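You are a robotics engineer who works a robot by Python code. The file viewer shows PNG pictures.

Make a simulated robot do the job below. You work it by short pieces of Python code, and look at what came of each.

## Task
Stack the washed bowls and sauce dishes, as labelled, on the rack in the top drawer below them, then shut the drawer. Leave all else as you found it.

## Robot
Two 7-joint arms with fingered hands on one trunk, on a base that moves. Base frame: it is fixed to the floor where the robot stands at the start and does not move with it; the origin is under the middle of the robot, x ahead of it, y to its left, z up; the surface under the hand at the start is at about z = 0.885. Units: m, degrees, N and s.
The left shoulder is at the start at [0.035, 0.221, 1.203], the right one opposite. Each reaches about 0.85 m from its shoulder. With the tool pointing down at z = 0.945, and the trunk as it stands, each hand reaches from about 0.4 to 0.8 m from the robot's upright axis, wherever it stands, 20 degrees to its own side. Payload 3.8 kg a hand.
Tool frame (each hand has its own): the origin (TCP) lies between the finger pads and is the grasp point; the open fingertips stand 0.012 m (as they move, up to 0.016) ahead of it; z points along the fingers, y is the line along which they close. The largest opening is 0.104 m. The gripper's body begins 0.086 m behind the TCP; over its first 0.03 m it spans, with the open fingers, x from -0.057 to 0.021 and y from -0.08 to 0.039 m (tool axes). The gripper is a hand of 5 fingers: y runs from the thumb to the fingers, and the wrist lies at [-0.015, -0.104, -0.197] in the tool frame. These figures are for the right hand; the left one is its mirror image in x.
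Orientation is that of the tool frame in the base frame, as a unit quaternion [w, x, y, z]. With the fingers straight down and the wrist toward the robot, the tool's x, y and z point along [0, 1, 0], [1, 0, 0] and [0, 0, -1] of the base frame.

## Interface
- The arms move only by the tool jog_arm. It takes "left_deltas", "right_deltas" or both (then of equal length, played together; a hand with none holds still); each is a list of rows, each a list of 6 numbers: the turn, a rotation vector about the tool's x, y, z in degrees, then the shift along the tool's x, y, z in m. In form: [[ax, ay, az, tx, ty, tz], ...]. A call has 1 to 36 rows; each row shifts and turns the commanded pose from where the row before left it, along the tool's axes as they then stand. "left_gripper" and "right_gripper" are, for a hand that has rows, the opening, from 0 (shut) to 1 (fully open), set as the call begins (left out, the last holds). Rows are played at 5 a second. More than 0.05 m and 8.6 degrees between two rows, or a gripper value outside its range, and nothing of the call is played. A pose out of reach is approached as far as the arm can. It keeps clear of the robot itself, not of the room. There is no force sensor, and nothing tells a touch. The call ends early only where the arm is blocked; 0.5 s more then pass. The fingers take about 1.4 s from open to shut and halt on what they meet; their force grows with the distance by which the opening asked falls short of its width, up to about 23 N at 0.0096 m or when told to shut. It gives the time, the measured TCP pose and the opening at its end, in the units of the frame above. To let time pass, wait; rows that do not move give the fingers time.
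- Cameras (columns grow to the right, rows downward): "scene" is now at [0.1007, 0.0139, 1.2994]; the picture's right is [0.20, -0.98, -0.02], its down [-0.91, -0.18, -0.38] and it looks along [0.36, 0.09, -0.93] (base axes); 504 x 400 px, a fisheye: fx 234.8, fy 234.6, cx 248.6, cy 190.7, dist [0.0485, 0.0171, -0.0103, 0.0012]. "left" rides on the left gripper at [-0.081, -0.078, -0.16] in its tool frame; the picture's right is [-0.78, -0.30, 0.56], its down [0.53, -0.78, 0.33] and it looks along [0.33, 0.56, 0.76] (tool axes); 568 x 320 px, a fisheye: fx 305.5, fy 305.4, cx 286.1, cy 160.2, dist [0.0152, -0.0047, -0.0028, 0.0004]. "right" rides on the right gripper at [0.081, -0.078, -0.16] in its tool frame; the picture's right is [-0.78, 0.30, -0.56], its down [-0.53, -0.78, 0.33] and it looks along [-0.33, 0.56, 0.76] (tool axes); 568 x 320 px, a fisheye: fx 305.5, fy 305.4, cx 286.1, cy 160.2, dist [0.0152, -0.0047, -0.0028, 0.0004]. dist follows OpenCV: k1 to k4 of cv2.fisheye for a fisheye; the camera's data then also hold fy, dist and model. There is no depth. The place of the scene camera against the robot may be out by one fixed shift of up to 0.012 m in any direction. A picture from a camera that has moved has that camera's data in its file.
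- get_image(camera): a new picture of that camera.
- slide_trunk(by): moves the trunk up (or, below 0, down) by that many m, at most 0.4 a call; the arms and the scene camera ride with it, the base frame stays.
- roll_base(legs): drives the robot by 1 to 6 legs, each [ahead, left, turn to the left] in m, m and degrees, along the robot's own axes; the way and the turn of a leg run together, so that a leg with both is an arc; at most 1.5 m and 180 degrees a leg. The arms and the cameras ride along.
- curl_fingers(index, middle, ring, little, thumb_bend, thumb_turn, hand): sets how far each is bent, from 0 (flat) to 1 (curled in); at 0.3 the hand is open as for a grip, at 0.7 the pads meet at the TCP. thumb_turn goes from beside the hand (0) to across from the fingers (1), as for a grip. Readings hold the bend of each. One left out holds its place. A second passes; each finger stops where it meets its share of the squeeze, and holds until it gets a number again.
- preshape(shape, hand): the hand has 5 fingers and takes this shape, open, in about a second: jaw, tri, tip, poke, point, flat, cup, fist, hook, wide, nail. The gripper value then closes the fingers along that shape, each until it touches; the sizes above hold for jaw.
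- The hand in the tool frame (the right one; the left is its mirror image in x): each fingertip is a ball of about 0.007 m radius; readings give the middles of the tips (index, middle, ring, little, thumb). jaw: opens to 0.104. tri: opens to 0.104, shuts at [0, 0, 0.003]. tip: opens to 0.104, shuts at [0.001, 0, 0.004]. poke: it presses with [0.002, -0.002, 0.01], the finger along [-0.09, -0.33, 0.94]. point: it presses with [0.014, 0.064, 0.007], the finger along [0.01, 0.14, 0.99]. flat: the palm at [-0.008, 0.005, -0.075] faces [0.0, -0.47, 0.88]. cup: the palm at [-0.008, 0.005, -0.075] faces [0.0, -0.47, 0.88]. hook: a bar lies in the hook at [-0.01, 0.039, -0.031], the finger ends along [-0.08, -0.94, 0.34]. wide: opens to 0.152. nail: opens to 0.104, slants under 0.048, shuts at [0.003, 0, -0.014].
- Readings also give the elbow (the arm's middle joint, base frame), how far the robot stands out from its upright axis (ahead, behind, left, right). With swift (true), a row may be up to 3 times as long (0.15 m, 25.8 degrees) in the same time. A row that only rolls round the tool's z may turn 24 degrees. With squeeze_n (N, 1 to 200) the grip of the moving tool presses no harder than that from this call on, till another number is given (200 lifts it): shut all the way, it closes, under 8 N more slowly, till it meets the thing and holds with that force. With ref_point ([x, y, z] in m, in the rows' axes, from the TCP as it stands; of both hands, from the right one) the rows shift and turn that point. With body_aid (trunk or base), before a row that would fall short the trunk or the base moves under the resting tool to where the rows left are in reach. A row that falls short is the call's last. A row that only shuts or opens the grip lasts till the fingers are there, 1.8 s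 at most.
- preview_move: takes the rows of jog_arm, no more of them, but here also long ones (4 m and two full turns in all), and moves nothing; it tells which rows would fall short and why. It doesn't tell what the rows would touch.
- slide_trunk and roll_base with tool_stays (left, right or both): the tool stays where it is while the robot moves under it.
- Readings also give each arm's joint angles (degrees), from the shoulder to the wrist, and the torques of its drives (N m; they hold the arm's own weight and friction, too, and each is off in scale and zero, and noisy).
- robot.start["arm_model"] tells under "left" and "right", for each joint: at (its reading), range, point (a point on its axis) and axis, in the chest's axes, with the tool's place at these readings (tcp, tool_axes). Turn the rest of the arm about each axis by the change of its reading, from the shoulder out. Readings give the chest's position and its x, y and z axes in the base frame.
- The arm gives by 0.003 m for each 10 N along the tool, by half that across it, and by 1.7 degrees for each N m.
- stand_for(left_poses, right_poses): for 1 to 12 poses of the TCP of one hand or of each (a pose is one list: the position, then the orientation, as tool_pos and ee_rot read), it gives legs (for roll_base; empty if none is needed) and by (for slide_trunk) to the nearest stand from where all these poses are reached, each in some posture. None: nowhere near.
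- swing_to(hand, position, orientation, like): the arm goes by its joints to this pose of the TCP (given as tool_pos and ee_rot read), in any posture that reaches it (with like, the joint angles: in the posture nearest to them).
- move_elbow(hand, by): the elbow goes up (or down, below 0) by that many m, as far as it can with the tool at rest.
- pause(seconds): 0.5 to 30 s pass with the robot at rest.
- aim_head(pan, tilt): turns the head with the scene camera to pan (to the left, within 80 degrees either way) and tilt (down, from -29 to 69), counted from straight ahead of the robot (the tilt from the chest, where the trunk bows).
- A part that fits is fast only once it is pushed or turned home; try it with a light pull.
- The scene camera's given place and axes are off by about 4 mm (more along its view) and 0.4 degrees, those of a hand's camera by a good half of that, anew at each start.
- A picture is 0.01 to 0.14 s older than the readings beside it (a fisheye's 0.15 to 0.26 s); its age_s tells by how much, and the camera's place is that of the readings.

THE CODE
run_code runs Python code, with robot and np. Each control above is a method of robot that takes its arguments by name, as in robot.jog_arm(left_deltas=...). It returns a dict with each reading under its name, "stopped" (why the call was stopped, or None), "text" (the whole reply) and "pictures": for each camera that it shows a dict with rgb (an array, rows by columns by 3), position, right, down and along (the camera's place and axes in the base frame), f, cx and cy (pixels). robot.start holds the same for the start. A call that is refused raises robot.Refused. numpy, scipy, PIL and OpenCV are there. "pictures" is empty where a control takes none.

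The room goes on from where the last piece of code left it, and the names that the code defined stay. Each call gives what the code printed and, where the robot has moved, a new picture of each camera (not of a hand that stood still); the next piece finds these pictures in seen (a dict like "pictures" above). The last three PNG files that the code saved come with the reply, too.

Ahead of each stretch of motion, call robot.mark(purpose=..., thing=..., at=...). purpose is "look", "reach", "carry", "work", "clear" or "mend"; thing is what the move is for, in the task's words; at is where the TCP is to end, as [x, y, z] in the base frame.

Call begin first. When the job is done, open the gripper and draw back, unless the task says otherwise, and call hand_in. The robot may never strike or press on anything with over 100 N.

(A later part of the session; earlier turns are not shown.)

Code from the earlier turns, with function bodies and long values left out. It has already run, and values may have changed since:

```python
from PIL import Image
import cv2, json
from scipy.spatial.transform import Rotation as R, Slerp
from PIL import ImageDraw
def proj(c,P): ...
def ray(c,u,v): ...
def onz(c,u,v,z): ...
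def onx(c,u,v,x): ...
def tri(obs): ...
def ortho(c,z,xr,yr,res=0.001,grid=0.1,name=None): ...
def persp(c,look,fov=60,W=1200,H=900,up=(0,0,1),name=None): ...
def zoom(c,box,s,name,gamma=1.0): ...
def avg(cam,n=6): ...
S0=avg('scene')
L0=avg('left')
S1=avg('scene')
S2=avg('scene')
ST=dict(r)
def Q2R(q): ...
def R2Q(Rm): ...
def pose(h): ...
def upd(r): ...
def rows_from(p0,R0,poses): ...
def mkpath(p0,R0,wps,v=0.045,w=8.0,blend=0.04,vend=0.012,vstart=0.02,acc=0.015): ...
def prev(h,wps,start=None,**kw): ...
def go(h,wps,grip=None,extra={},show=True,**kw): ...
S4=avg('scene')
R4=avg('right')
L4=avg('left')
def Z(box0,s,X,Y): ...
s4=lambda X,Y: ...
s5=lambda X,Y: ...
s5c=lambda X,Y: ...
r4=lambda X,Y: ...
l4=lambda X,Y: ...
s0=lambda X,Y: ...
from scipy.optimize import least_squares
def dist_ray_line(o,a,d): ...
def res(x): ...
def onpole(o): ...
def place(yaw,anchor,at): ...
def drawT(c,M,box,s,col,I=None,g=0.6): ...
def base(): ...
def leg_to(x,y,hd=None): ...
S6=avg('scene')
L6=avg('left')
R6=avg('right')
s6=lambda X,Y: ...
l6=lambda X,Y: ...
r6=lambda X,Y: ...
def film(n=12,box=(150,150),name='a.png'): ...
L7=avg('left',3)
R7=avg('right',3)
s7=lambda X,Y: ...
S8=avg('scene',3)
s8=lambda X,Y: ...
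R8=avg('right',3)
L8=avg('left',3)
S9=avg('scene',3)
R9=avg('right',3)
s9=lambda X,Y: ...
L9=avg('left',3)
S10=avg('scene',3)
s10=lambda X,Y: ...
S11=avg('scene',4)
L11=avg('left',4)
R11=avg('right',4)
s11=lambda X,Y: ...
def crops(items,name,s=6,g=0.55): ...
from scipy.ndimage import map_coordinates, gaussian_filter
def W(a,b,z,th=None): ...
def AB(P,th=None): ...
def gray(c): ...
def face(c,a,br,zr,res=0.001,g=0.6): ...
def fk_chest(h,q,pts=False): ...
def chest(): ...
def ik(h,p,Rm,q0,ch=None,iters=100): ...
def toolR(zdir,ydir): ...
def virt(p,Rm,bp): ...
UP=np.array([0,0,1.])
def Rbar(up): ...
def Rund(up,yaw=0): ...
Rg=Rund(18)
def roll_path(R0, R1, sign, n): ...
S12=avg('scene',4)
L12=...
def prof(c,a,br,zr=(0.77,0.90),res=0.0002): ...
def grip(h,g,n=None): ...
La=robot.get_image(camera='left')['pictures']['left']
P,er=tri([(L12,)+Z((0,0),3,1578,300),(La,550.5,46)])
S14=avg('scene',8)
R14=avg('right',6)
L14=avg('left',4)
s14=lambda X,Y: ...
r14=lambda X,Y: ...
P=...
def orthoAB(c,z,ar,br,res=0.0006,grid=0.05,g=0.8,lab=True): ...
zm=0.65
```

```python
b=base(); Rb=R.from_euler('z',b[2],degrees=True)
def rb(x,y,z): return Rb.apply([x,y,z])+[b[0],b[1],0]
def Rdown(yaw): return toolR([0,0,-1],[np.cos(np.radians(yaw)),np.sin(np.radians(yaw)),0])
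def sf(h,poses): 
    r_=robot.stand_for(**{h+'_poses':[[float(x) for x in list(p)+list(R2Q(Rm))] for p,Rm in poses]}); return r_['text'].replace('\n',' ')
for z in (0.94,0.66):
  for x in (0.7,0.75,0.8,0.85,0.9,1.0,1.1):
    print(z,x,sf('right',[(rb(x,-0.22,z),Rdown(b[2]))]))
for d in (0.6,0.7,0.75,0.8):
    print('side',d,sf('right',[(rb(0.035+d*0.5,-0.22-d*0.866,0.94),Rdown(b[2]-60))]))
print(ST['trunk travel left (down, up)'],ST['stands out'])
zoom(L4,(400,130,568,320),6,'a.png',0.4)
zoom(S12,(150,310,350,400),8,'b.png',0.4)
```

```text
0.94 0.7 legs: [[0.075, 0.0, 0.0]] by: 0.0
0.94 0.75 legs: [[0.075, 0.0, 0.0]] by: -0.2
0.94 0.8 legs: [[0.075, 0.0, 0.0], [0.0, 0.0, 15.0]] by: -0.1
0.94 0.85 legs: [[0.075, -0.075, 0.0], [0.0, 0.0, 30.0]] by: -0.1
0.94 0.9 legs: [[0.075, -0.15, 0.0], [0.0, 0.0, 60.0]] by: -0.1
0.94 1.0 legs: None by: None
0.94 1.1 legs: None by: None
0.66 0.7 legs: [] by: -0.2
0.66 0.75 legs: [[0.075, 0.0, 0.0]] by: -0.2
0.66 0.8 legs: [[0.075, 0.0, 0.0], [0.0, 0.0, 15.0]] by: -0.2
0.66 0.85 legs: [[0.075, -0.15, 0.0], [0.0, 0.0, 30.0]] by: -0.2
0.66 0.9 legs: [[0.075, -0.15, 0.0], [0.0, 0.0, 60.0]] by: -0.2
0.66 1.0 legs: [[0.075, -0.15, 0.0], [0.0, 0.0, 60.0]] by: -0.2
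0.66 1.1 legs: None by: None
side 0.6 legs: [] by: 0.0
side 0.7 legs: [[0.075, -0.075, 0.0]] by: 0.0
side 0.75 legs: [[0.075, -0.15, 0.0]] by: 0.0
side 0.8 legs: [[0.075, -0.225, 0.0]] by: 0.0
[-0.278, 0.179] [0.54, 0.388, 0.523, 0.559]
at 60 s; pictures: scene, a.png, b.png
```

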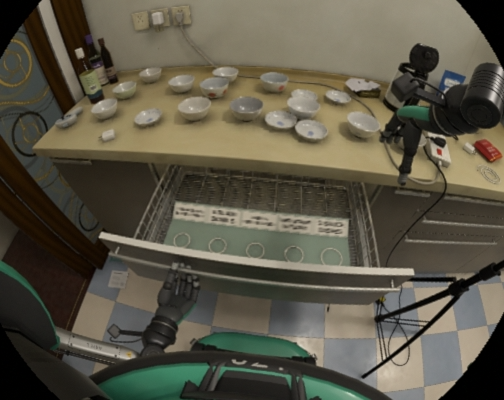

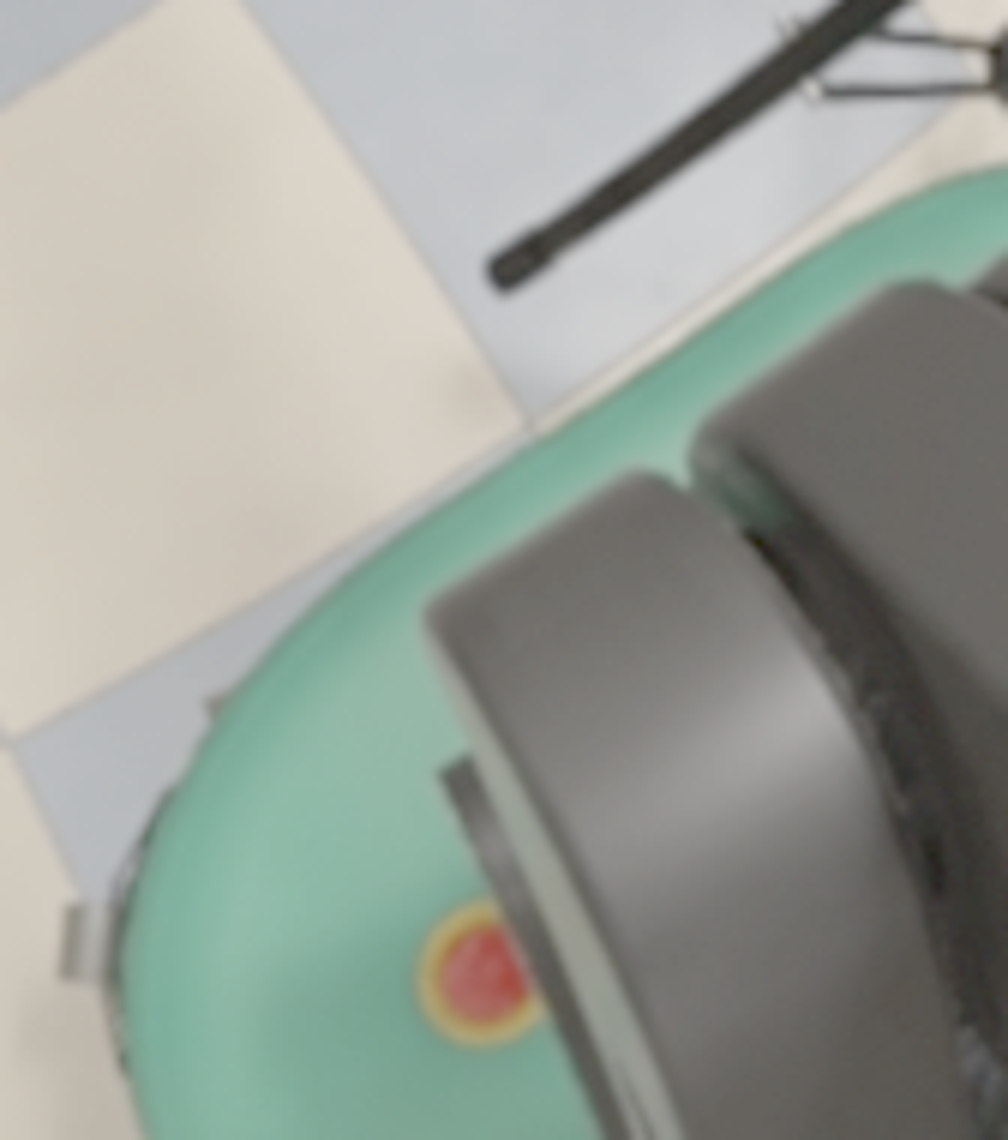

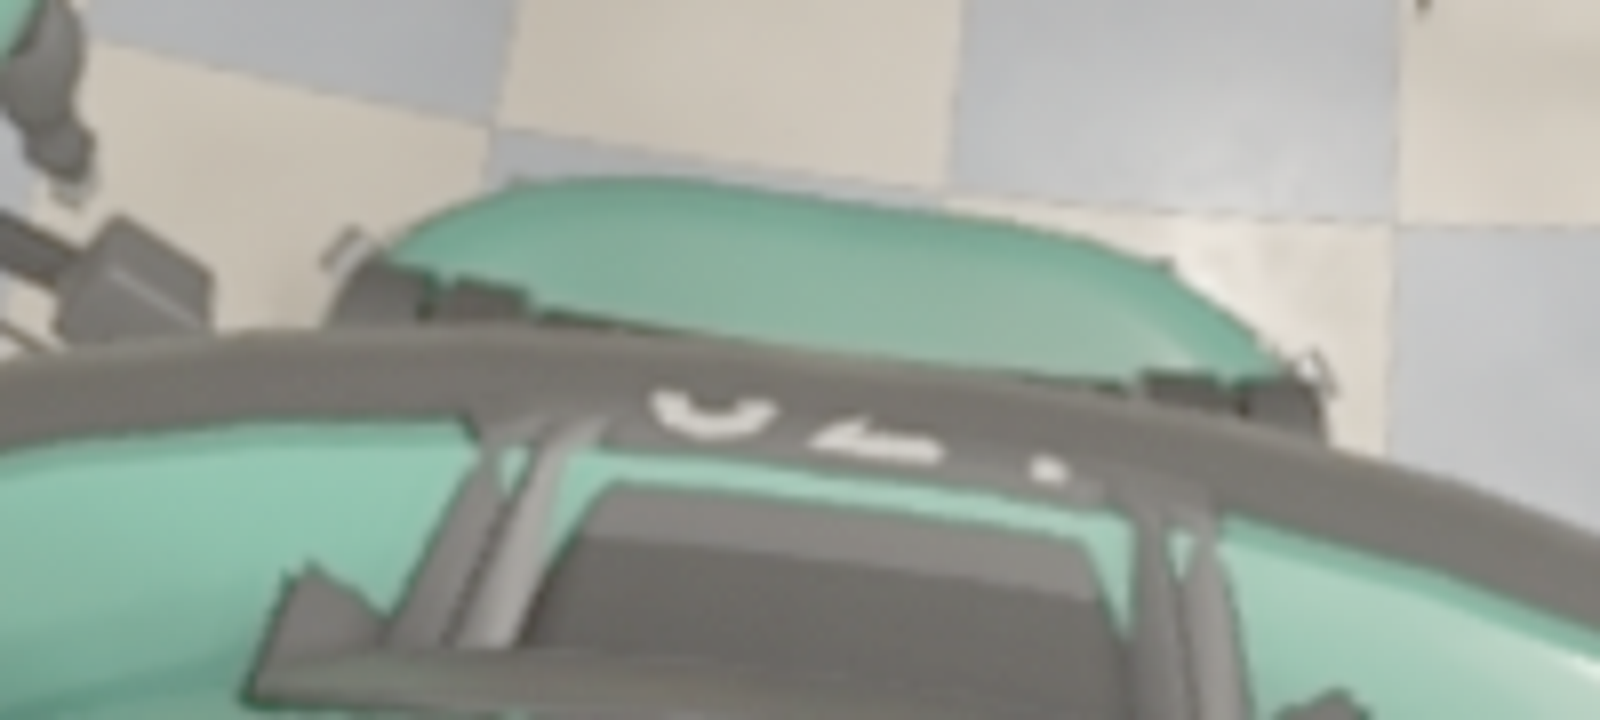

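```python
def relcam(c,bp):
    Rz=R.from_euler('z',-bp[2],degrees=True); d=dict(c)
    d['position']=Rz.apply(c['position']-[bp[0],bp[1],0])
    for k in ('right','down','along'): d[k]=Rz.apply(c[k])
    return d
Lr=relcam(L4,(-0.3387,0.2139,2.1)); Sr=relcam(S12,(-0.3325,0.275,2.9))
print(Lr['position'],Sr['position'])
for n,a_,b_ in [('knee L outer',(430,612),(372,255)),('knee L inner',(645,470),(440,268)),('knee2',(700,435),(450,277)),('knee2 in',(925,283),(527,290)),('wheel',(75,940),(345,250)),('nub',(215,705),(515,182))]:
    P,e=tri([(Lr,)+Z((400,130),6,*a_),(Sr,)+Z((150,310),8,*b_)]); print(n,P.round(3),e)
for X,Y in [(800,195),(1100,245),(1290,375),(1310,380)]:
    print([onz(Sr,*Z((150,310),8,X,Y),z).round(3) for z in (0.25,0.6)])
print('estop',[onz(Lr,*Z((400,130),6,490,970),z).round(3) for z in (0.2,0.3)])
for x in (0.2,0.3,0.4,0.5):
    print(x,sf('right',[(rb(0.7+x,-0.22+0.3,0.94),Rdown(b[2]))]), '|',sf('left',[(rb(0.7+x,0.22+0.2,0.94),Rdown(b[2]))]))
```

```text
[0.12696191 0.13854069 0.9183    ] [0.12328546 0.01438104 1.3232    ]
knee L outer [0.141 0.133 0.8  ] [array([-2.5, -2.6]), array([0. , 0.6])]
knee L inner [0.142 0.115 0.795] [array([-2. , -2.3]), array([-0. ,  0.6])]
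knee2 [0.14  0.112 0.799] [array([-0.8, -0.9]), array([-0. ,  0.2])]
knee2 in [0.14  0.092 0.795] [array([-1.5, -1.8]), array([-0. ,  0.5])]
wheel [0.157 0.253 0.324] [array([-1.3, -0.6]), array([0.3, 0.6])]
nub [0.212 0.186 0.261] [array([-1.5, -1. ]), array([0.3, 0.9])]
[array([0.233, 0.038, 0.25 ]), array([0.197, 0.03 , 0.6  ])]
[array([ 0.223, -0.123,  0.25 ]), array([ 0.19 , -0.079,  0.6  ])]
[array([ 0.159, -0.229,  0.25 ]), array([ 0.147, -0.15 ,  0.6  ])]
[array([ 0.156, -0.24 ,  0.25 ]), array([ 0.146, -0.157,  0.6  ])]
estop [array([0.076, 0.14 , 0.2  ]), array([0.083, 0.14 , 0.3  ])]
0.2 legs: [[0.075, 0.075, 0.0], [0.0, 0.0, 60.0]] by: -0.1 | legs: [[0.075, 0.3, 0.0], [0.0, 0.0, -60.0]] by: -0.1
0.3 legs: None by: None | legs: [[0.225, 0.6, 0.0], [0.0, 0.0, -60.0]] by: -0.1
0.4 legs: None by: None | legs: [[0.3, 0.675, 0.0], [0.0, 0.0, -90.0]] by: -0.1
0.5 legs: None by: None | legs: None by: None
at 60 s; pictures: scene
```

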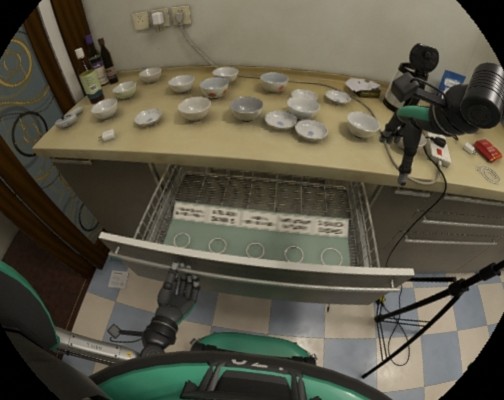

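```python
Image.fromarray(np.vstack([np.array(orthoAB(c,0.94,(0.28,0.88),(-0.25,1.25),res=0.001,g=0.9)) for c in (S11,S2)])).save('a.png')
Image.fromarray(np.hstack([np.array(orthoAB(c,0.94,(0.28,0.88),(-0.25,0.55),res=0.001,g=0.9)) for c in (R11,R9)])).save('b.png')
zoom(S2,(270,190,470,330),8,'c.png',0.9)
```

```text
at 60 s; pictures: a.png, b.png, c.png
```

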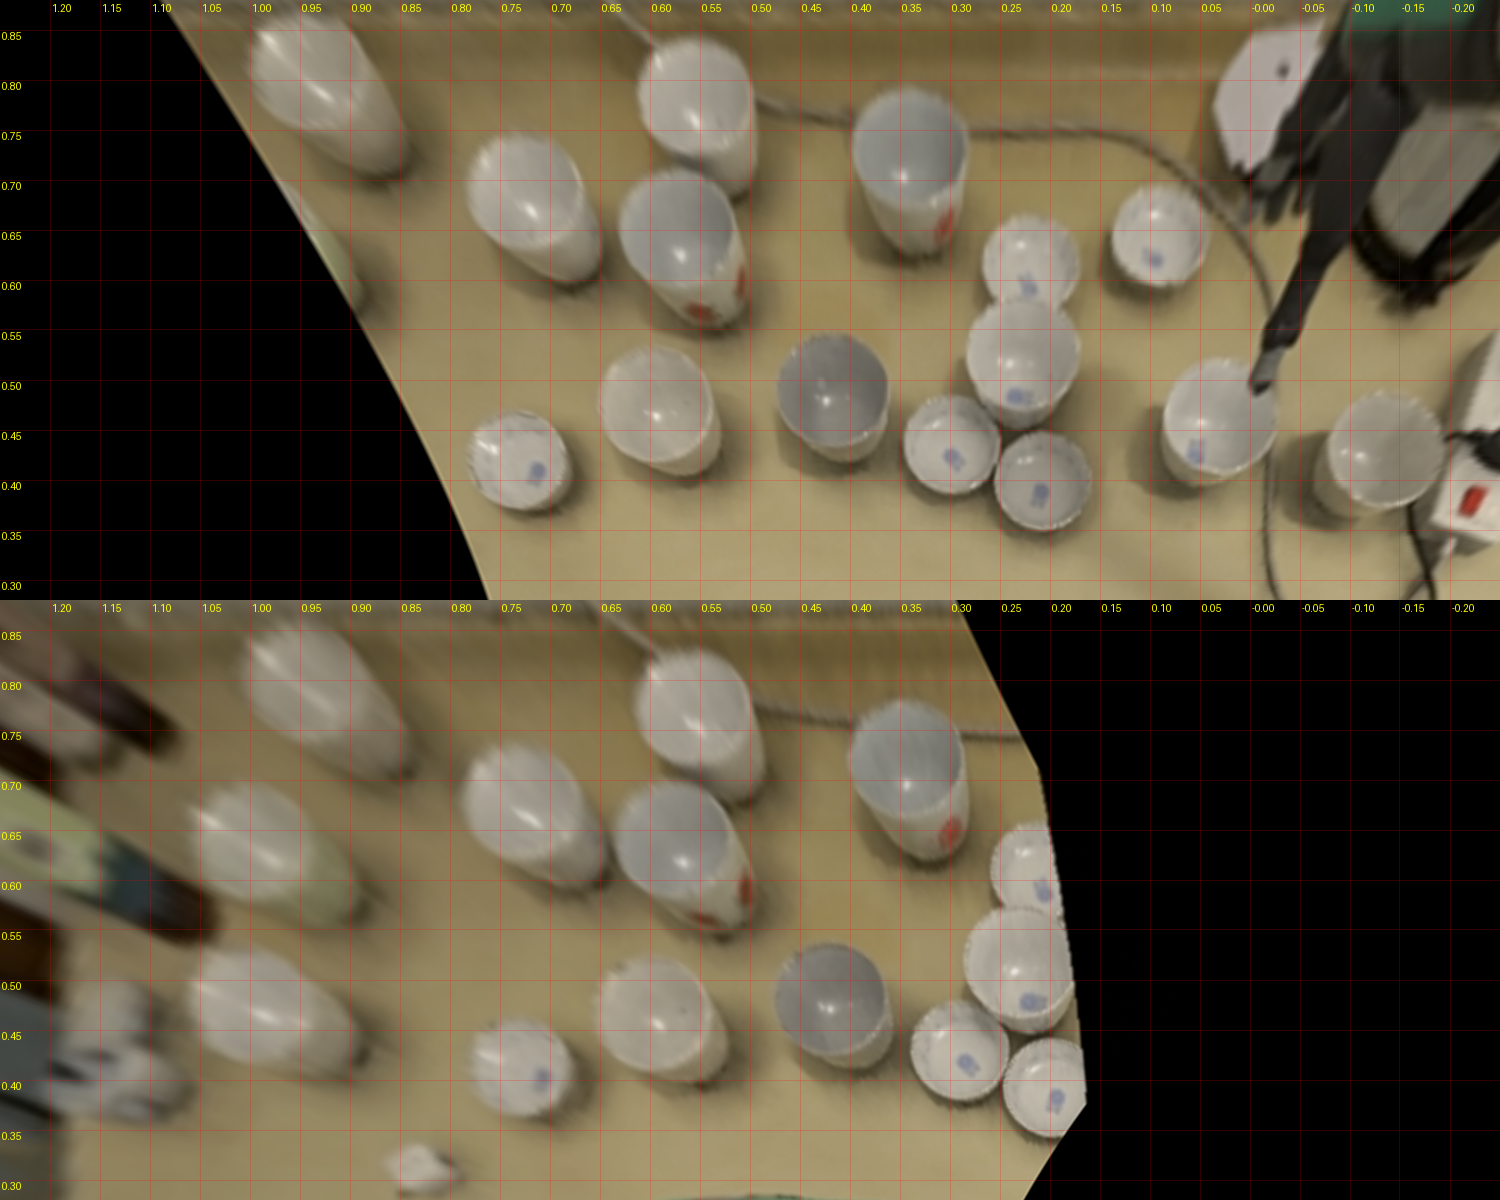

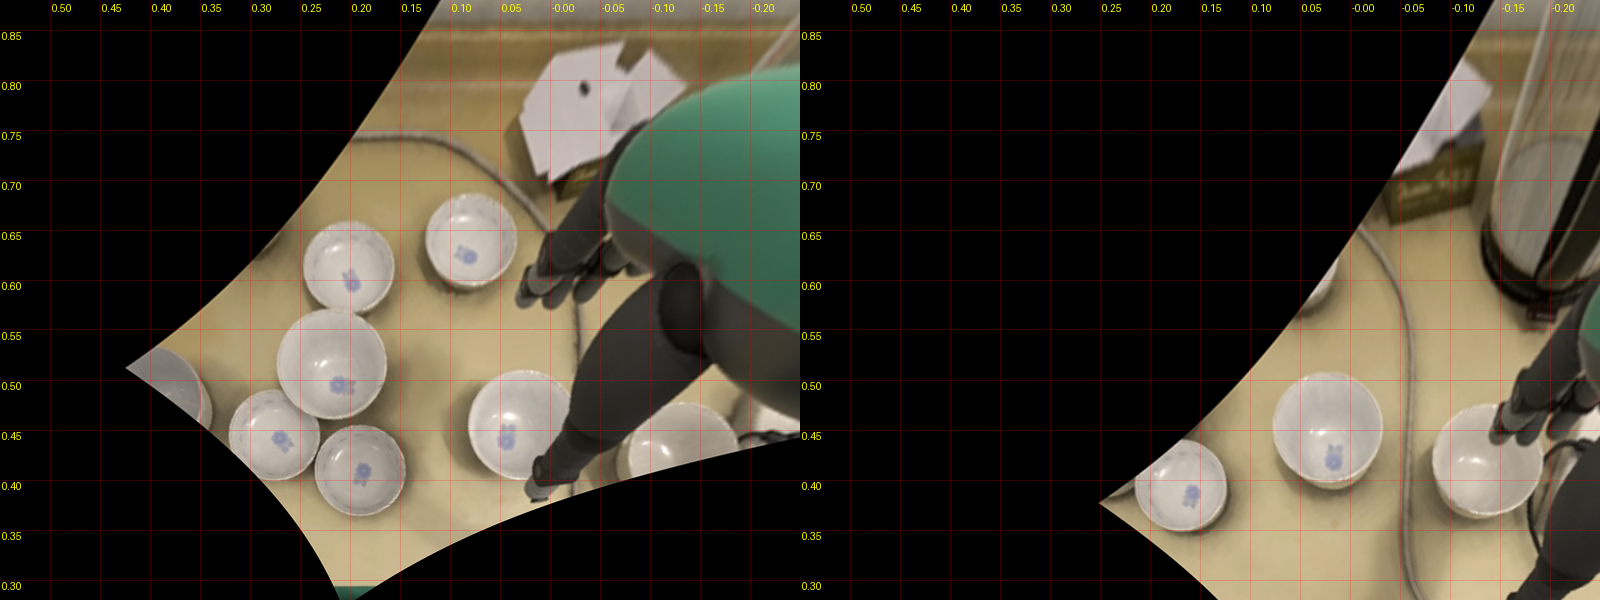

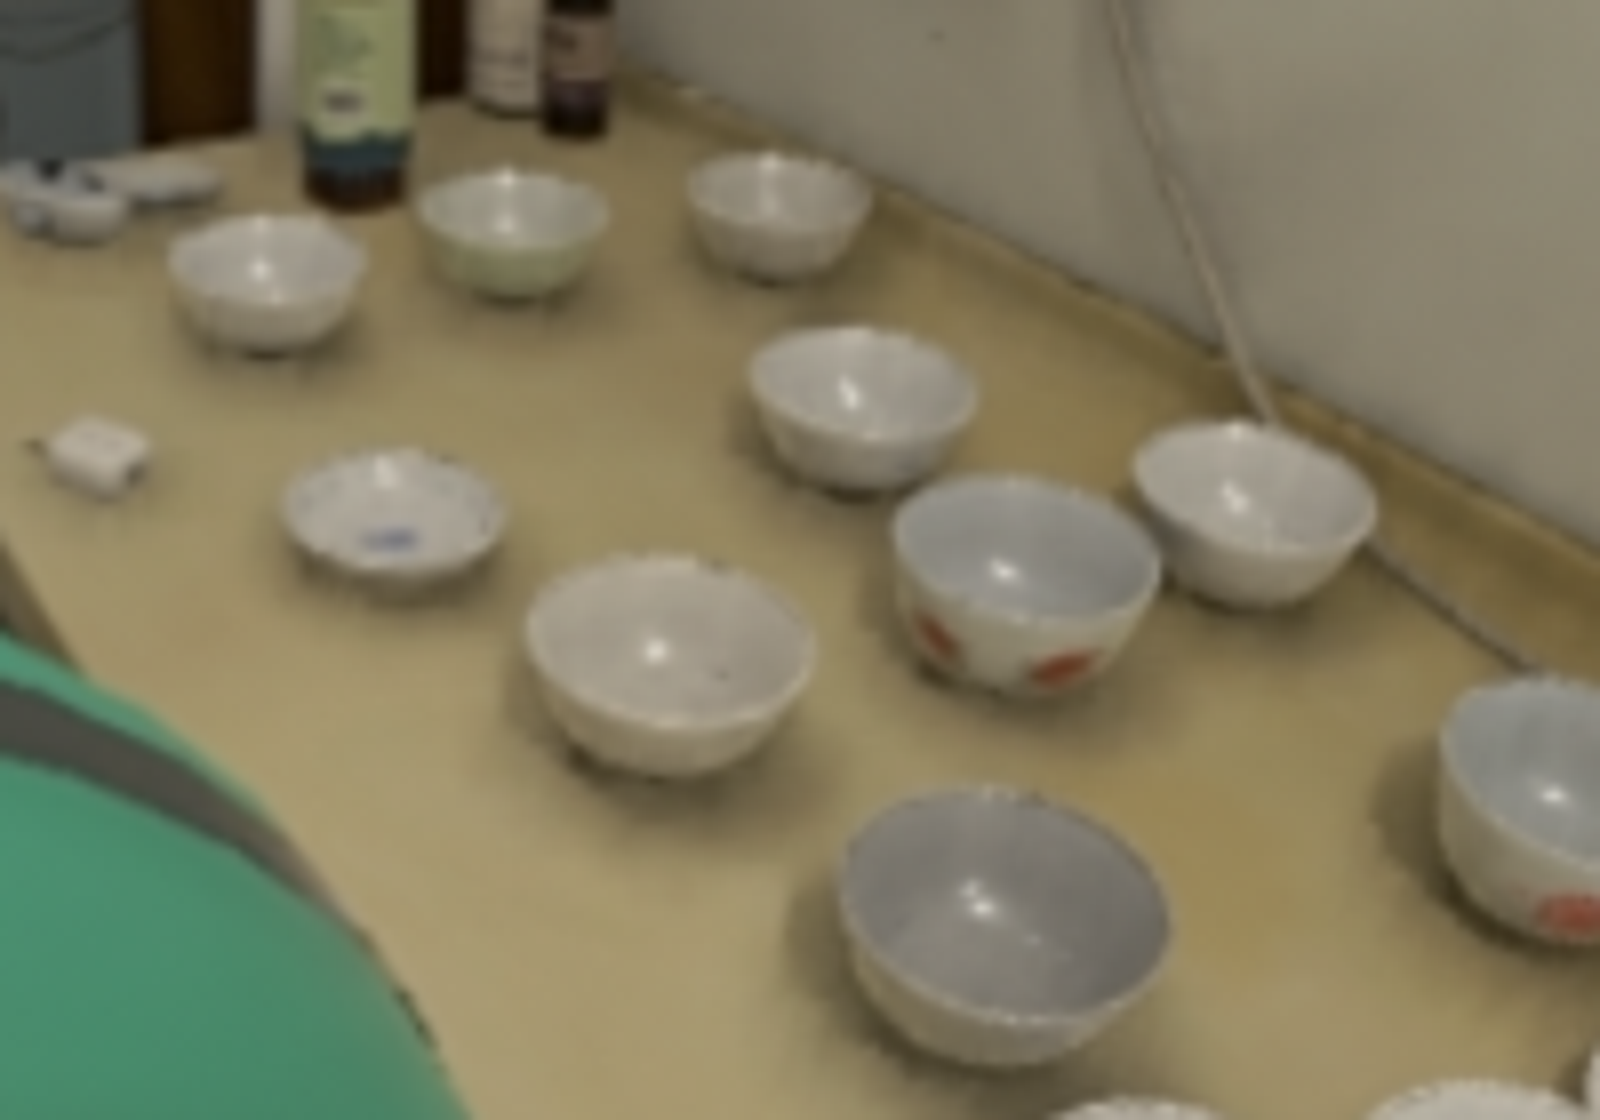

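```python
IT={'A':[0.422,-0.132,0.94,0.055],'B':[0.455,0.028,0.94,0.055],'C':[0.517,0.222,0.94,0.055],
'D1':[0.418,0.195,0.912,0.05],'D2':[0.452,0.292,0.912,0.05],'D3':[0.648,0.215,0.912,0.05],'D4':[0.678,0.082,0.912,0.05],'D5':[0.438,0.762,0.912,0.05],
'STAMP':[0.70,0.335,0.952,0.055],'PEONY':[0.622,0.558,0.952,0.055],'GREY':[0.482,0.415,0.94,0.055],'GREEN':[0.628,0.99,0.94,0.055],
'E':[0.467,0.588,0.94,0.055],'F':[0.768,0.55,0.94,0.055],'G':[0.675,0.72,0.94,0.055],'H':[0.468,0.985,0.94,0.055],'I':[0.79,0.935,0.94,0.055]}
IT={k:np.array(v) for k,v in IT.items()}
CAL={'scene':np.zeros(6),'right':np.zeros(6),'left':np.zeros(6)}   # rot (rad, camera axes), shift (camera axes)
SH=np.zeros(3)  # scene shift in robot axes
def kind(c): return 'scene' if c['rgb'].shape[0]==400 else c.get('kind','right')
def cal(c,x=None,sh=None):
    if c.get('cal'): return c
    k=kind(c); x=CAL[k] if x is None else x
    M=np.stack([c['right'],c['down'],c['along']],1); M2=M@R.from_rotvec(x[:3]).as_matrix()
    d=dict(c); d['position']=c['position']+M@x[3:]; d['right'],d['down'],d['along']=M2.T; d['cal']=True
    if k=='scene': d['position']=d['position']+R.from_euler('z',c.get('hd',2.3),degrees=True).apply(SH if sh is None else sh)
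    return d
for c in (L0,L4,L6,L7,L8,L9,L11,L12,L14,La): c['kind']='left'
def yel(c):
    if 'yel' not in c:
        im=c['rgb'].astype(float); c['yel']=gaussian_filter(im[...,2],0.5)
    return c['yel']
def rimpts(c,p,win=0.008,n=48,lim=0.25):
    cc=cal(c); Y=yel(c); out=[]
    ang=np.linspace(0,2*np.pi,n,endpoint=False); ca=AB(cc['position'])
    v=ca-np.array([p[0],p[1],p[2]]); el=np.arctan2(v[2],np.hypot(v[0],v[1])); hv=v[:2]/np.linalg.norm(v[:2])
    for t in ang:
        e=np.array([np.cos(t),np.sin(t)])
        if (e@hv)>np.tan(el)*0.35-0.05: continue
        P=W(p[0]+p[3]*e[0],p[1]+p[3]*e[1],p[2]); Pt=W(p[0]+p[3]*np.cos(t+0.02),p[1]+p[3]*np.sin(t+0.02),p[2]); Po=W(p[0]+(p[3]+0.002)*e[0],p[1]+(p[3]+0.002)*e[1],p[2])
        u=proj(cc,P); tg=proj(cc,Pt)-u; nn=np.array([tg[1],-tg[0]]); nn/=np.linalg.norm(nn)
        if nn@(proj(cc,Po)-u)<0: nn=-nn
        if not(4<u[0]<Y.shape[1]-5 and 4<u[1]<Y.shape[0]-5): continue
        w=max(2.0,win*cc['f']/np.linalg.norm(P-cc['position'])); s=np.arange(-w-2,w+2.01,0.2)
        pr=map_coordinates(Y,[u[1]+s*nn[1],u[0]+s*nn[0]],order=3,mode='nearest',prefilter=False); g=-np.gradient(pr,s)
        g2=g.copy(); g2[:10]=0; g2[-10:]=0; i=np.argmax(g2)
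        if g2[i]<8 or i<=10 or i>=len(s)-11: continue
        q=u+(s[i]+2.5)*nn; col=c['rgb'][int(round(np.clip(q[1],0,Y.shape[0]-1))),int(round(np.clip(q[0],0,Y.shape[1]-1)))].astype(float)
        if not(col[0]>60 and col[2]/col[0]<0.80): continue
        d=0.5*(g[i-1]-g[i+1])/(g[i-1]-2*g[i]+g[i+1]+1e-9)*0.2
        out.append(u+(s[i]+d)*nn)
    return np.array(out).reshape(-1,2)
def rimres(cc,uv,p):
    P=AB(onz(cc,uv[:,0],uv[:,1],p[2])); d=P[:,:2]-p[:2]; r_=np.linalg.norm(d,axis=1); e=d/r_[:,None]
    Q=W(p[0]+p[3]*e[:,0],p[1]+p[3]*e[:,1],p[2]); Qt=W(p[0]+p[3]*e[:,0]-0.001*e[:,1],p[1]+p[3]*e[:,1]+0.001*e[:,0],p[2])
    u=proj(cc,Q); tg=proj(cc,Qt)-u; tg/=np.linalg.norm(tg,axis=1)[:,None]
    return (uv-u)[:,0]*tg[:,1]-(uv-u)[:,1]*tg[:,0]
R0c=robot.start['pictures']['right']
for c,hd in ((S0,0.1),(S1,0.1),(S2,0.1)): c['hd']=hd
views=[S0,S1,S2,S4,S6,S8,S9,S10,S11,S12,R0c,R4,R6,R7,R8,R9,R11,R14]
names=list(IT)
import time
for itn,win in enumerate((0.012,0.006,0.004)):
    t0=time.time()
    obs=[(vi,k,rimpts(c,IT[k],win)) for vi,c in enumerate(views) for k in names]; obs=[o for o in obs if len(o[2])>=8]
    def unpack(x): return x[:6],x[6:12],x[12:15],x[15:15+3*len(views)].reshape(-1,3),x[15+3*len(views):].reshape(-1,4)
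    def camv(c,xs,xr,sh,dv):
        cc=dict(cal(c,xs if kind(c)=='scene' else xr,sh)); Rz=R.from_euler('z',dv[2])
        cc['position']=cc['position']+[dv[0],dv[1],0]
        for k in ('right','down','along'): cc[k]=Rz.apply(cc[k])
        return cc
    def resid(x):
        xs,xr,sh,dv,pp=unpack(x); cs=[camv(c,xs,xr,sh,dv[i]) for i,c in enumerate(views)]
        rr=[rimres(cs[vi],uv,pp[names.index(k)]) for vi,k,uv in obs]
        rr=np.concatenate(rr); rr=np.sign(rr)*np.sqrt(2*0.25*(np.sqrt(1+rr**2/0.25)-1))/0.5/2.5
        return np.r_[rr,xs[:3]/0.006,xs[3:]/0.004,xr[:3]/0.003,xr[3:]/0.002,sh/0.006,(dv/[0.0015,0.0015,0.002]).ravel()]
    if itn==0: x0=np.r_[np.zeros(15+3*len(views)),np.concatenate([IT[k] for k in names])]
    so=least_squares(resid,x0,x_scale=0.003,max_nfev=6); x0=so.x
    xs,xr,sh,dv,pp=unpack(x0); CAL['scene'],CAL['right'],SH=xs,xr,sh
    for k,p in zip(names,pp): IT[k]=p.copy()
    print(itn,len(obs),np.sqrt(np.mean(so.fun**2)),time.time()-t0)
print(np.degrees(xs[:3]).round(2),xs[3:].round(4),sh.round(4),np.degrees(xr[:3]).round(2),xr[3:].round(4))
print((dv*[1000,1000,57.3]).round(2))
for k in names: print(k,IT[k].round(4))
```

```text
0 163 0.22020632209423568 101.99313640594482
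1 172 0.222711182785034 119.57016682624817
2 171 0.22244307340631878 128.29816508293152
[-0.12 -0.07 -0.18] [0.0039 0.006  0.0001] [ 0.0035 -0.0053 -0.0054] [ 0.14 -0.02 -0.08] [-0.0003 -0.0003 -0.0009]
[[ 1.31  0.08  0.02]
 [ 0.03  0.1  -0.05]
 [-0.22  0.38 -0.06]
 [ 0.38  0.4   0.03]
 [-0.67 -0.35  0.01]
 [ 0.19 -0.3   0.02]
 [-0.49 -0.68 -0.03]
 [ 0.4   0.34  0.02]
 [ 0.41 -0.57 -0.04]
 [-1.1   0.24  0.01]
 [ 0.86 -0.16 -0.  ]
 [ 0.84 -0.1  -0.  ]
 [-0.65  0.69  0.03]
 [-0.23  0.36 -0.  ]
 [ 0.47  0.36  0.02]
 [-0.43 -0.22  0.02]
 [-0.66 -1.22  0.  ]
 [-0.47  0.65  0.  ]]
A [ 0.4246 -0.1379  0.9367  0.0558]
B [0.4571 0.0245 0.936  0.056 ]
C [0.5185 0.2197 0.9361 0.0561]
D1 [0.4158 0.1951 0.9069 0.0513]
D2 [0.4554 0.2925 0.9067 0.0509]
D3 [0.6439 0.2084 0.9076 0.0512]
D4 [0.677  0.0706 0.9064 0.0514]
D5 [0.4342 0.7494 0.9085 0.0498]
STAMP [0.7079 0.329  0.943  0.0568]
PEONY [0.6292 0.5543 0.9432 0.0561]
GREY [0.4775 0.4114 0.9397 0.05  ]
GREEN [0.633  0.9741 0.9374 0.0548]
E [0.4665 0.5808 0.9369 0.0561]
F [0.7692 0.5435 0.9363 0.0552]
G [0.6731 0.7091 0.9378 0.055 ]
H [0.4722 0.9711 0.9389 0.0543]
I [0.7922 0.9236 0.9362 0.0549]
at 60 s; pictures: none, as the robot has not moved
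```

```python
IT['GREY']=np.array([0.481,0.412,0.937,0.056])
def side(c,p,half=0.075,zr=(0.875,0.96),res=0.0002,g=0.8):
    cc=cal(c); ctr=W(p[0],p[1],0); v=ctr[:2]-cc['position'][:2]; v/=np.linalg.norm(v); rt=np.array([v[1],-v[0],0])
    Sx,Zz=np.meshgrid(np.arange(-half,half,res),np.arange(zr[1],zr[0],-res))
    P=ctr+Sx[...,None]*rt+Zz[...,None]*UP; uv=proj(cc,P).astype(np.float32)
    im=cv2.remap(c['rgb'],uv[...,0],uv[...,1],cv2.INTER_CUBIC); im=(255*(im/255.)**g).astype(np.uint8)
    I=Image.fromarray(im); D=ImageDraw.Draw(I,'RGBA')
    for z in np.arange(0.885,zr[1],0.01): D.line([0,(zr[1]-z)/res,I.size[0],(zr[1]-z)/res],fill=(255,0,0,60))
    for x in np.arange(-0.07,0.071,0.01): D.line([(x+half)/res,0,(x+half)/res,I.size[1]],fill=(255,0,0,120 if abs(x)<1e-6 else 50))
    return np.array(I)
ims=[side(L0,IT['GREY']),side(L0,IT['D2']),side(L0,IT['E']),side(L11,IT['D5']),side(L9,IT['E']),side(L0,IT['PEONY'])]
Image.fromarray(np.vstack([np.hstack(ims[0:2]),np.hstack(ims[2:4]),np.hstack(ims[4:6])])).save('a.png')
def overlay(c,box,s,keys=None,g=0.8,extra=[]):
    I=zoom(c,box,s,'tmp0.jpg',g); D=ImageDraw.Draw(I); cc=cal(c); t=np.linspace(0,2*np.pi,36,endpoint=False)
    for p in [IT[k] for k in (IT if keys is None else keys)]+list(extra):
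        uv=(proj(cc,W(p[0]+p[3]*np.cos(t),p[1]+p[3]*np.sin(t),p[2]))-np.array(box[:2])+0.5)*s-0.5
        for u,v in uv: D.ellipse([u-1,v-1,u+1,v+1],fill=(255,0,0))
    return I
overlay(R11,(0,0,400,320),4).save('b.png'); overlay(S11,(0,100,400,260),4).save('c.png')
```

```text
at 60 s; pictures: a.png, b.png, c.png
```

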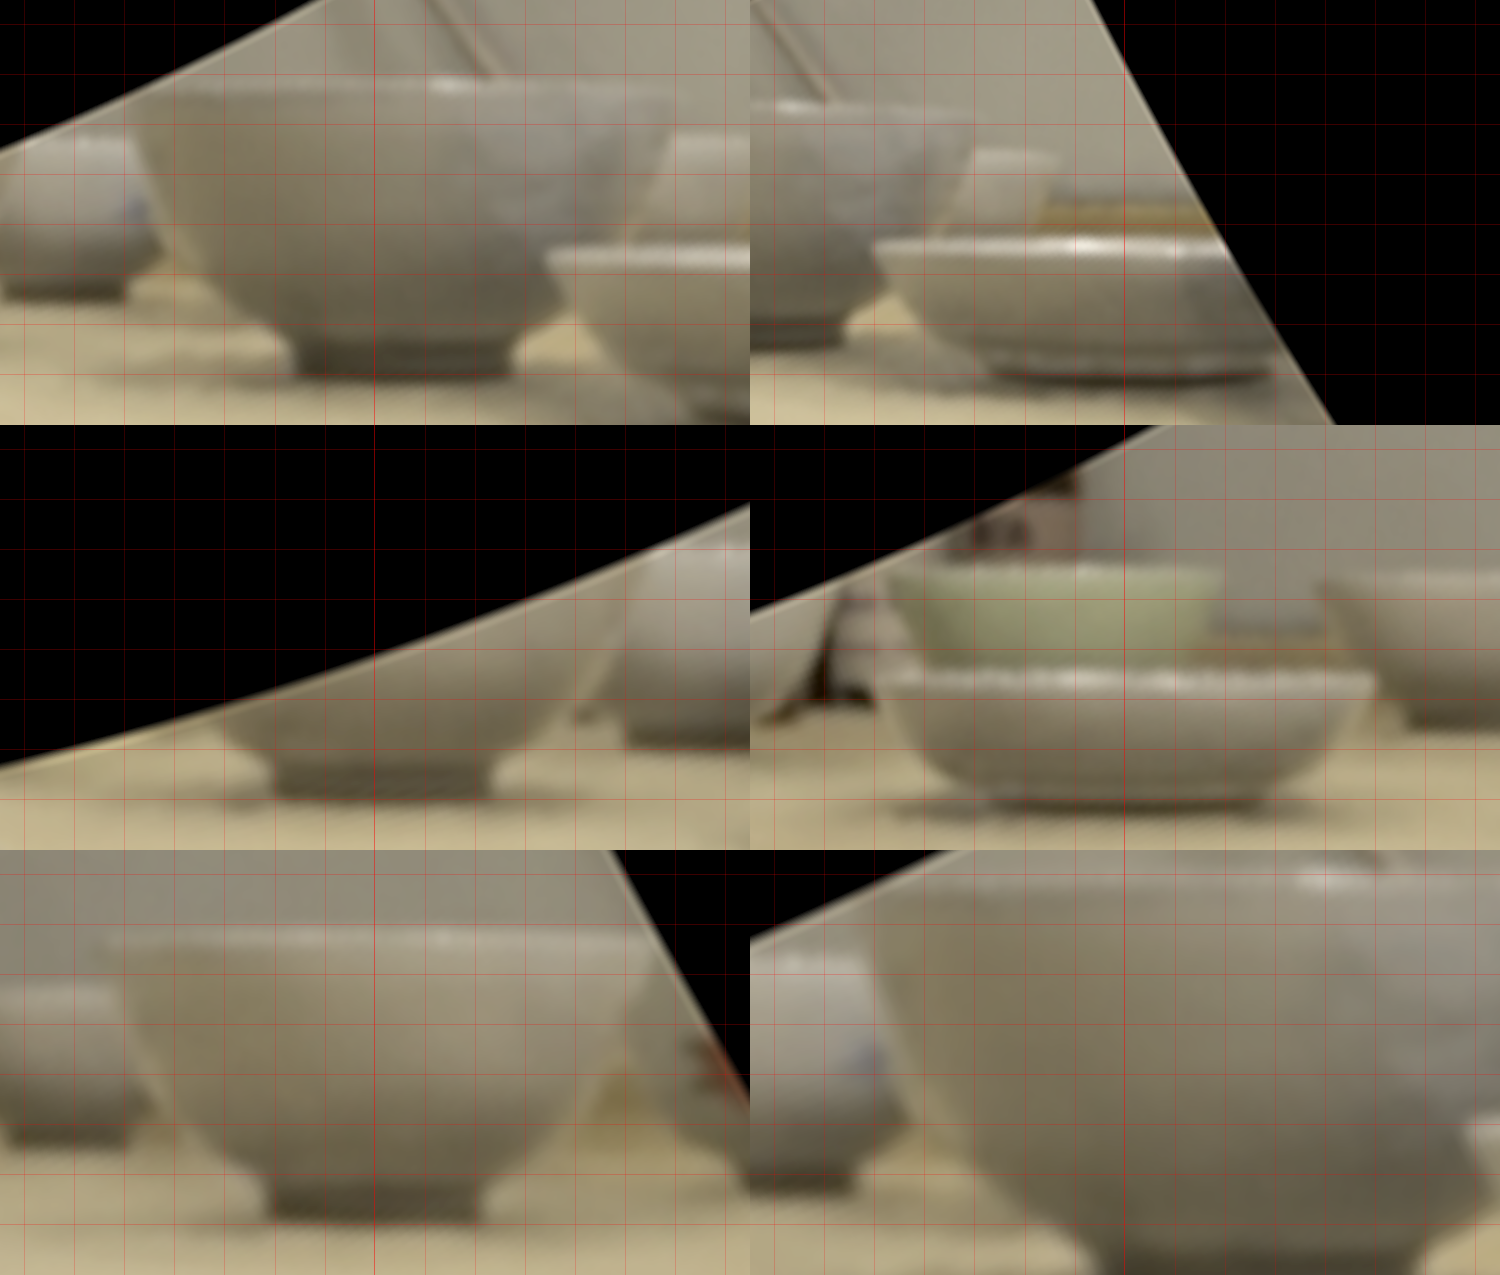

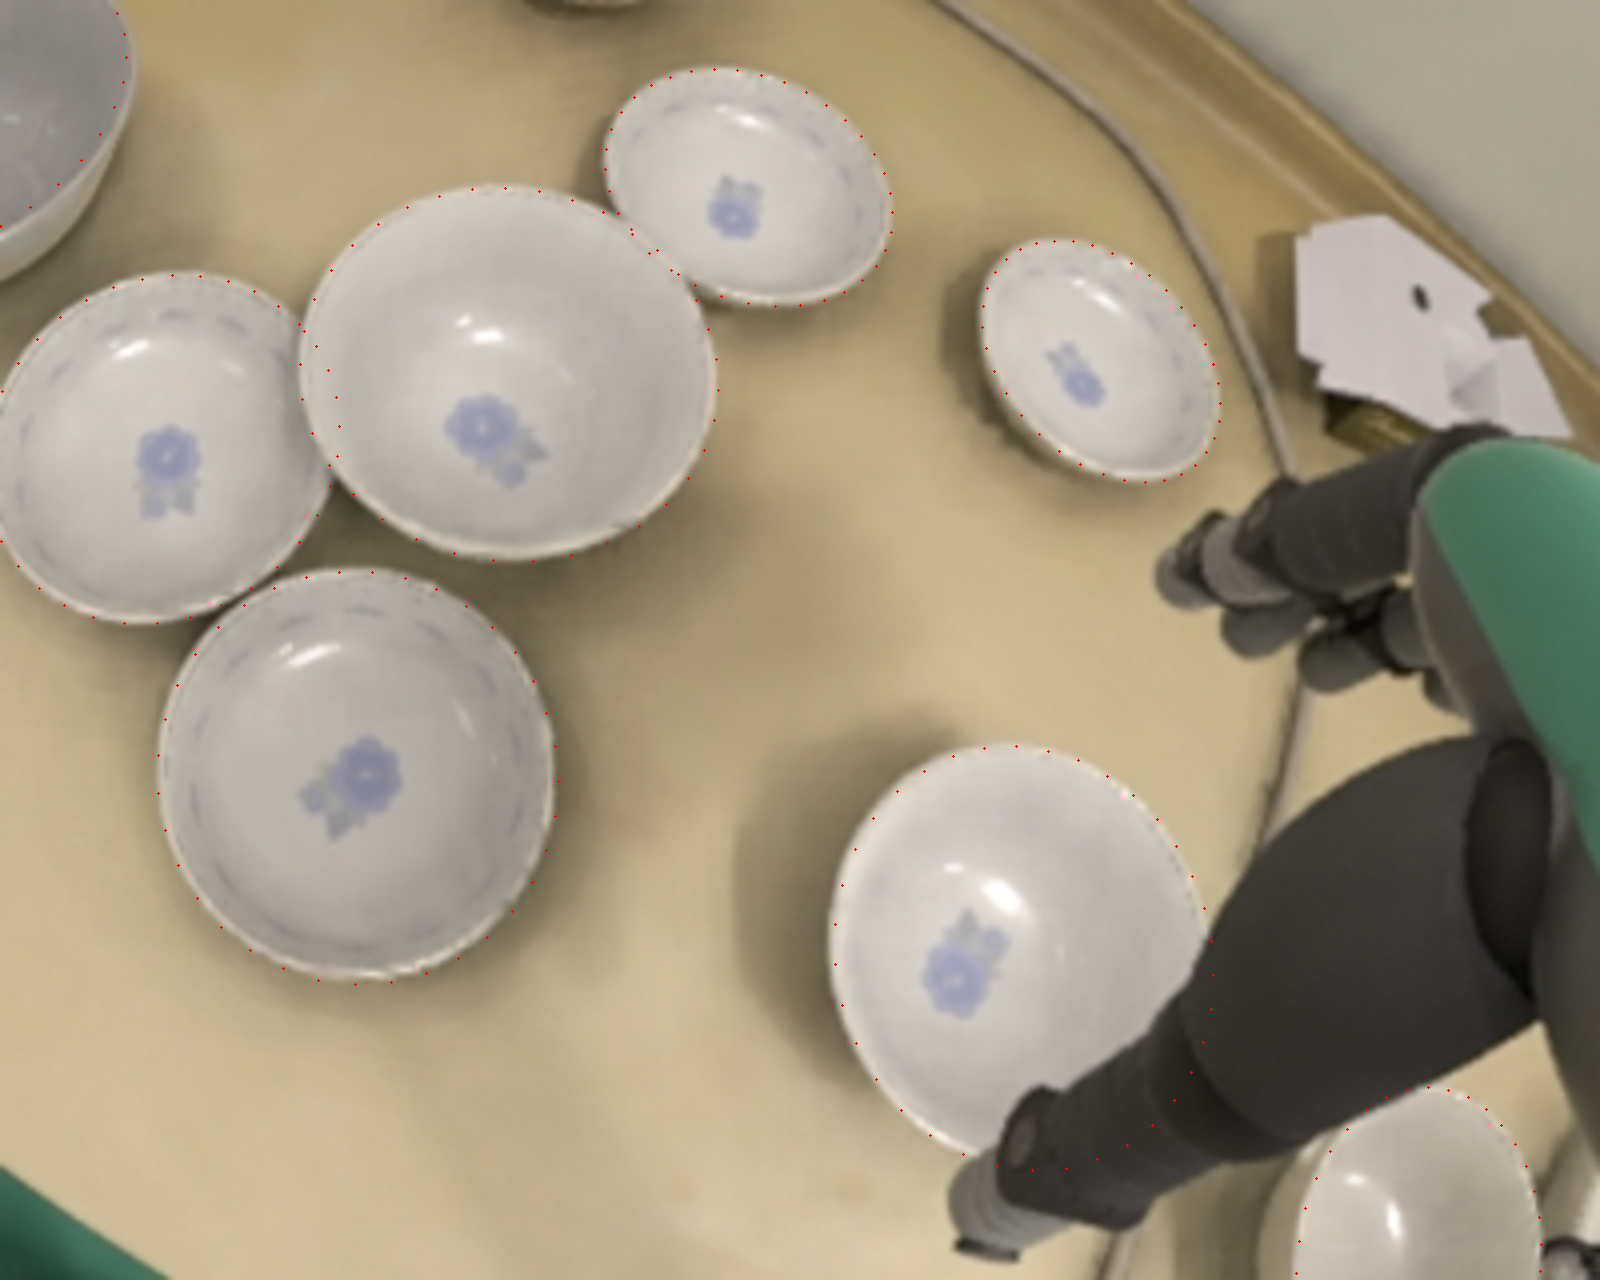

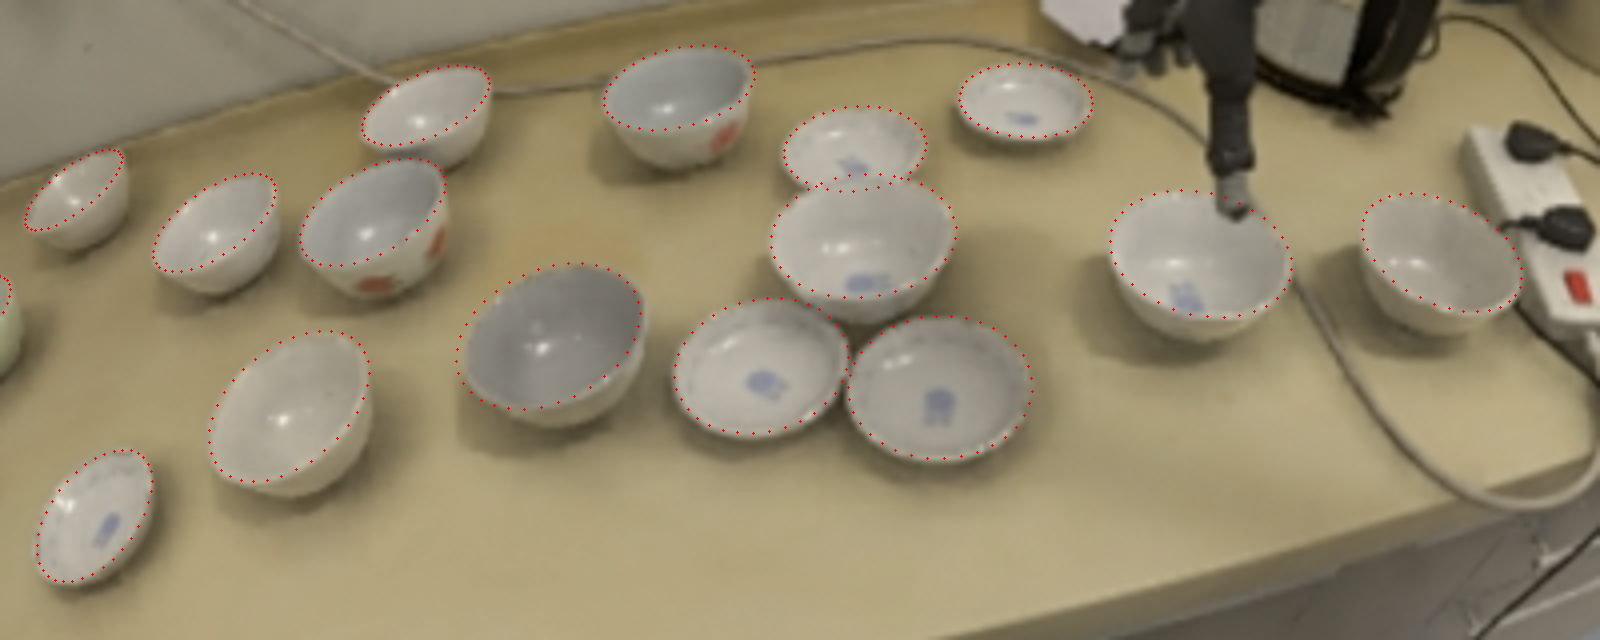

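```python
for k in IT:
    IT[k][2]=0.9075 if k.startswith('D') else (0.9435 if k in('STAMP','PEONY') else 0.9375)
for x in (0.72,0.74,0.76,0.78,0.80,0.83,0.86,0.9,0.95):
    t=prev('right',[(rb(x,-0.235,0.935),Rdown(b[2]))]).split('\n')[0]; print(x,t)
print(ST['chest position'],ST['chest axes'],base())
d=[np.linalg.norm(np.subtract(*fk_chest('right',[0,0,0,q4,0,0,0],True)[2][[5,1]])) for q4 in (2,10,20,30,40,60,90,120,144)]; print(np.round(d,3))
```

```text
0.72 every row is in reach
0.74 every row is in reach
0.76 right hand would fall short: row 1 (row 1: the arm is stretched; short by 0.004 m and 0.0 degrees; the last pose is in reach with the trunk moved by -0.15 m; with body_aid the robot looks for a place from which the rows are in reach)
0.78 right hand would fall short: row 1 (row 1: the arm is stretched; short by 0.025 m and 0.0 degrees; the last pose is in reach with the trunk moved by -0.1 m; with body_aid the robot looks for a place from which the rows are in reach)
0.8 right hand would fall short: row 1 (row 1: the arm is stretched; short by 0.044 m and 0.0 degrees; the last pose is in reach with the trunk moved by -0.15 m; with body_aid the robot looks for a place from which the rows are in reach)
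0.83 right hand would fall short: row 1 (row 1: the arm is stretched; short by 0.076 m and 0.0 degrees; no clear posture reaches the last pose from here; it does with the base 0.1 m ahead and 0.0 to the left and the trunk moved by -0.15; with body_aid the robot looks for a place from which the rows are in reach)
0.86 right hand would fall short: row 1 (row 1: the arm is stretched; short by 0.105 m and 0.0 degrees; no clear posture reaches the last pose from here; it does with the base 0.1 m ahead and 0.0 to the left and the trunk moved by -0.15; with body_aid the robot looks for a place from which the rows are in reach)
0.9 right hand would fall short: row 1 (row 1: the arm is stretched; short by 0.145 m and 0.0 degrees; no clear posture reaches the last pose from here; it does with the base 0.2 m ahead and 0.0 to the left; with body_aid the robot looks for a place from which the rows are in reach)
0.95 right hand would fall short: row 1 (row 1: the arm is stretched; short by 0.197 m and 0.0 degrees; no clear posture reaches the last pose from here; it does with the base 0.2 m ahead and 0.0 to the left and the trunk moved by -0.15; with body_aid the robot looks for a place from which the rows are in reach)
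[-0.3375, 0.2779, 1.2061] [[0.9953, 0.0451, -0.0852], [-0.0452, 0.999, 0.0005], [0.0851, 0.0033, 0.9964]] [-0.3321  0.275   2.9   ]
[0.621 0.623 0.621 0.614 0.603 0.567 0.481 0.363 0.25 ]
at 60 s; pictures: scene
```

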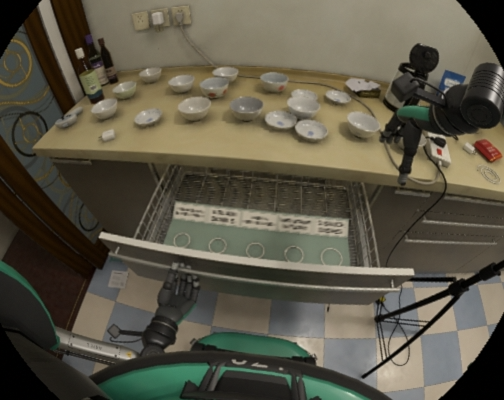

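```python
orthoAB(cal(S12),0.0,(-0.6,0.5),(-0.9,1.6),res=0.0016,grid=0.1,g=0.6).save('a.png')
orthoAB(cal(S4),0.0,(-0.6,0.5),(-0.9,1.6),res=0.0016,grid=0.1,g=0.6).save('b.png')
zoom(S12,(0,130,200,330),6,'c.png',0.5)
```

```text
at 60 s; pictures: a.png, b.png, c.png
```

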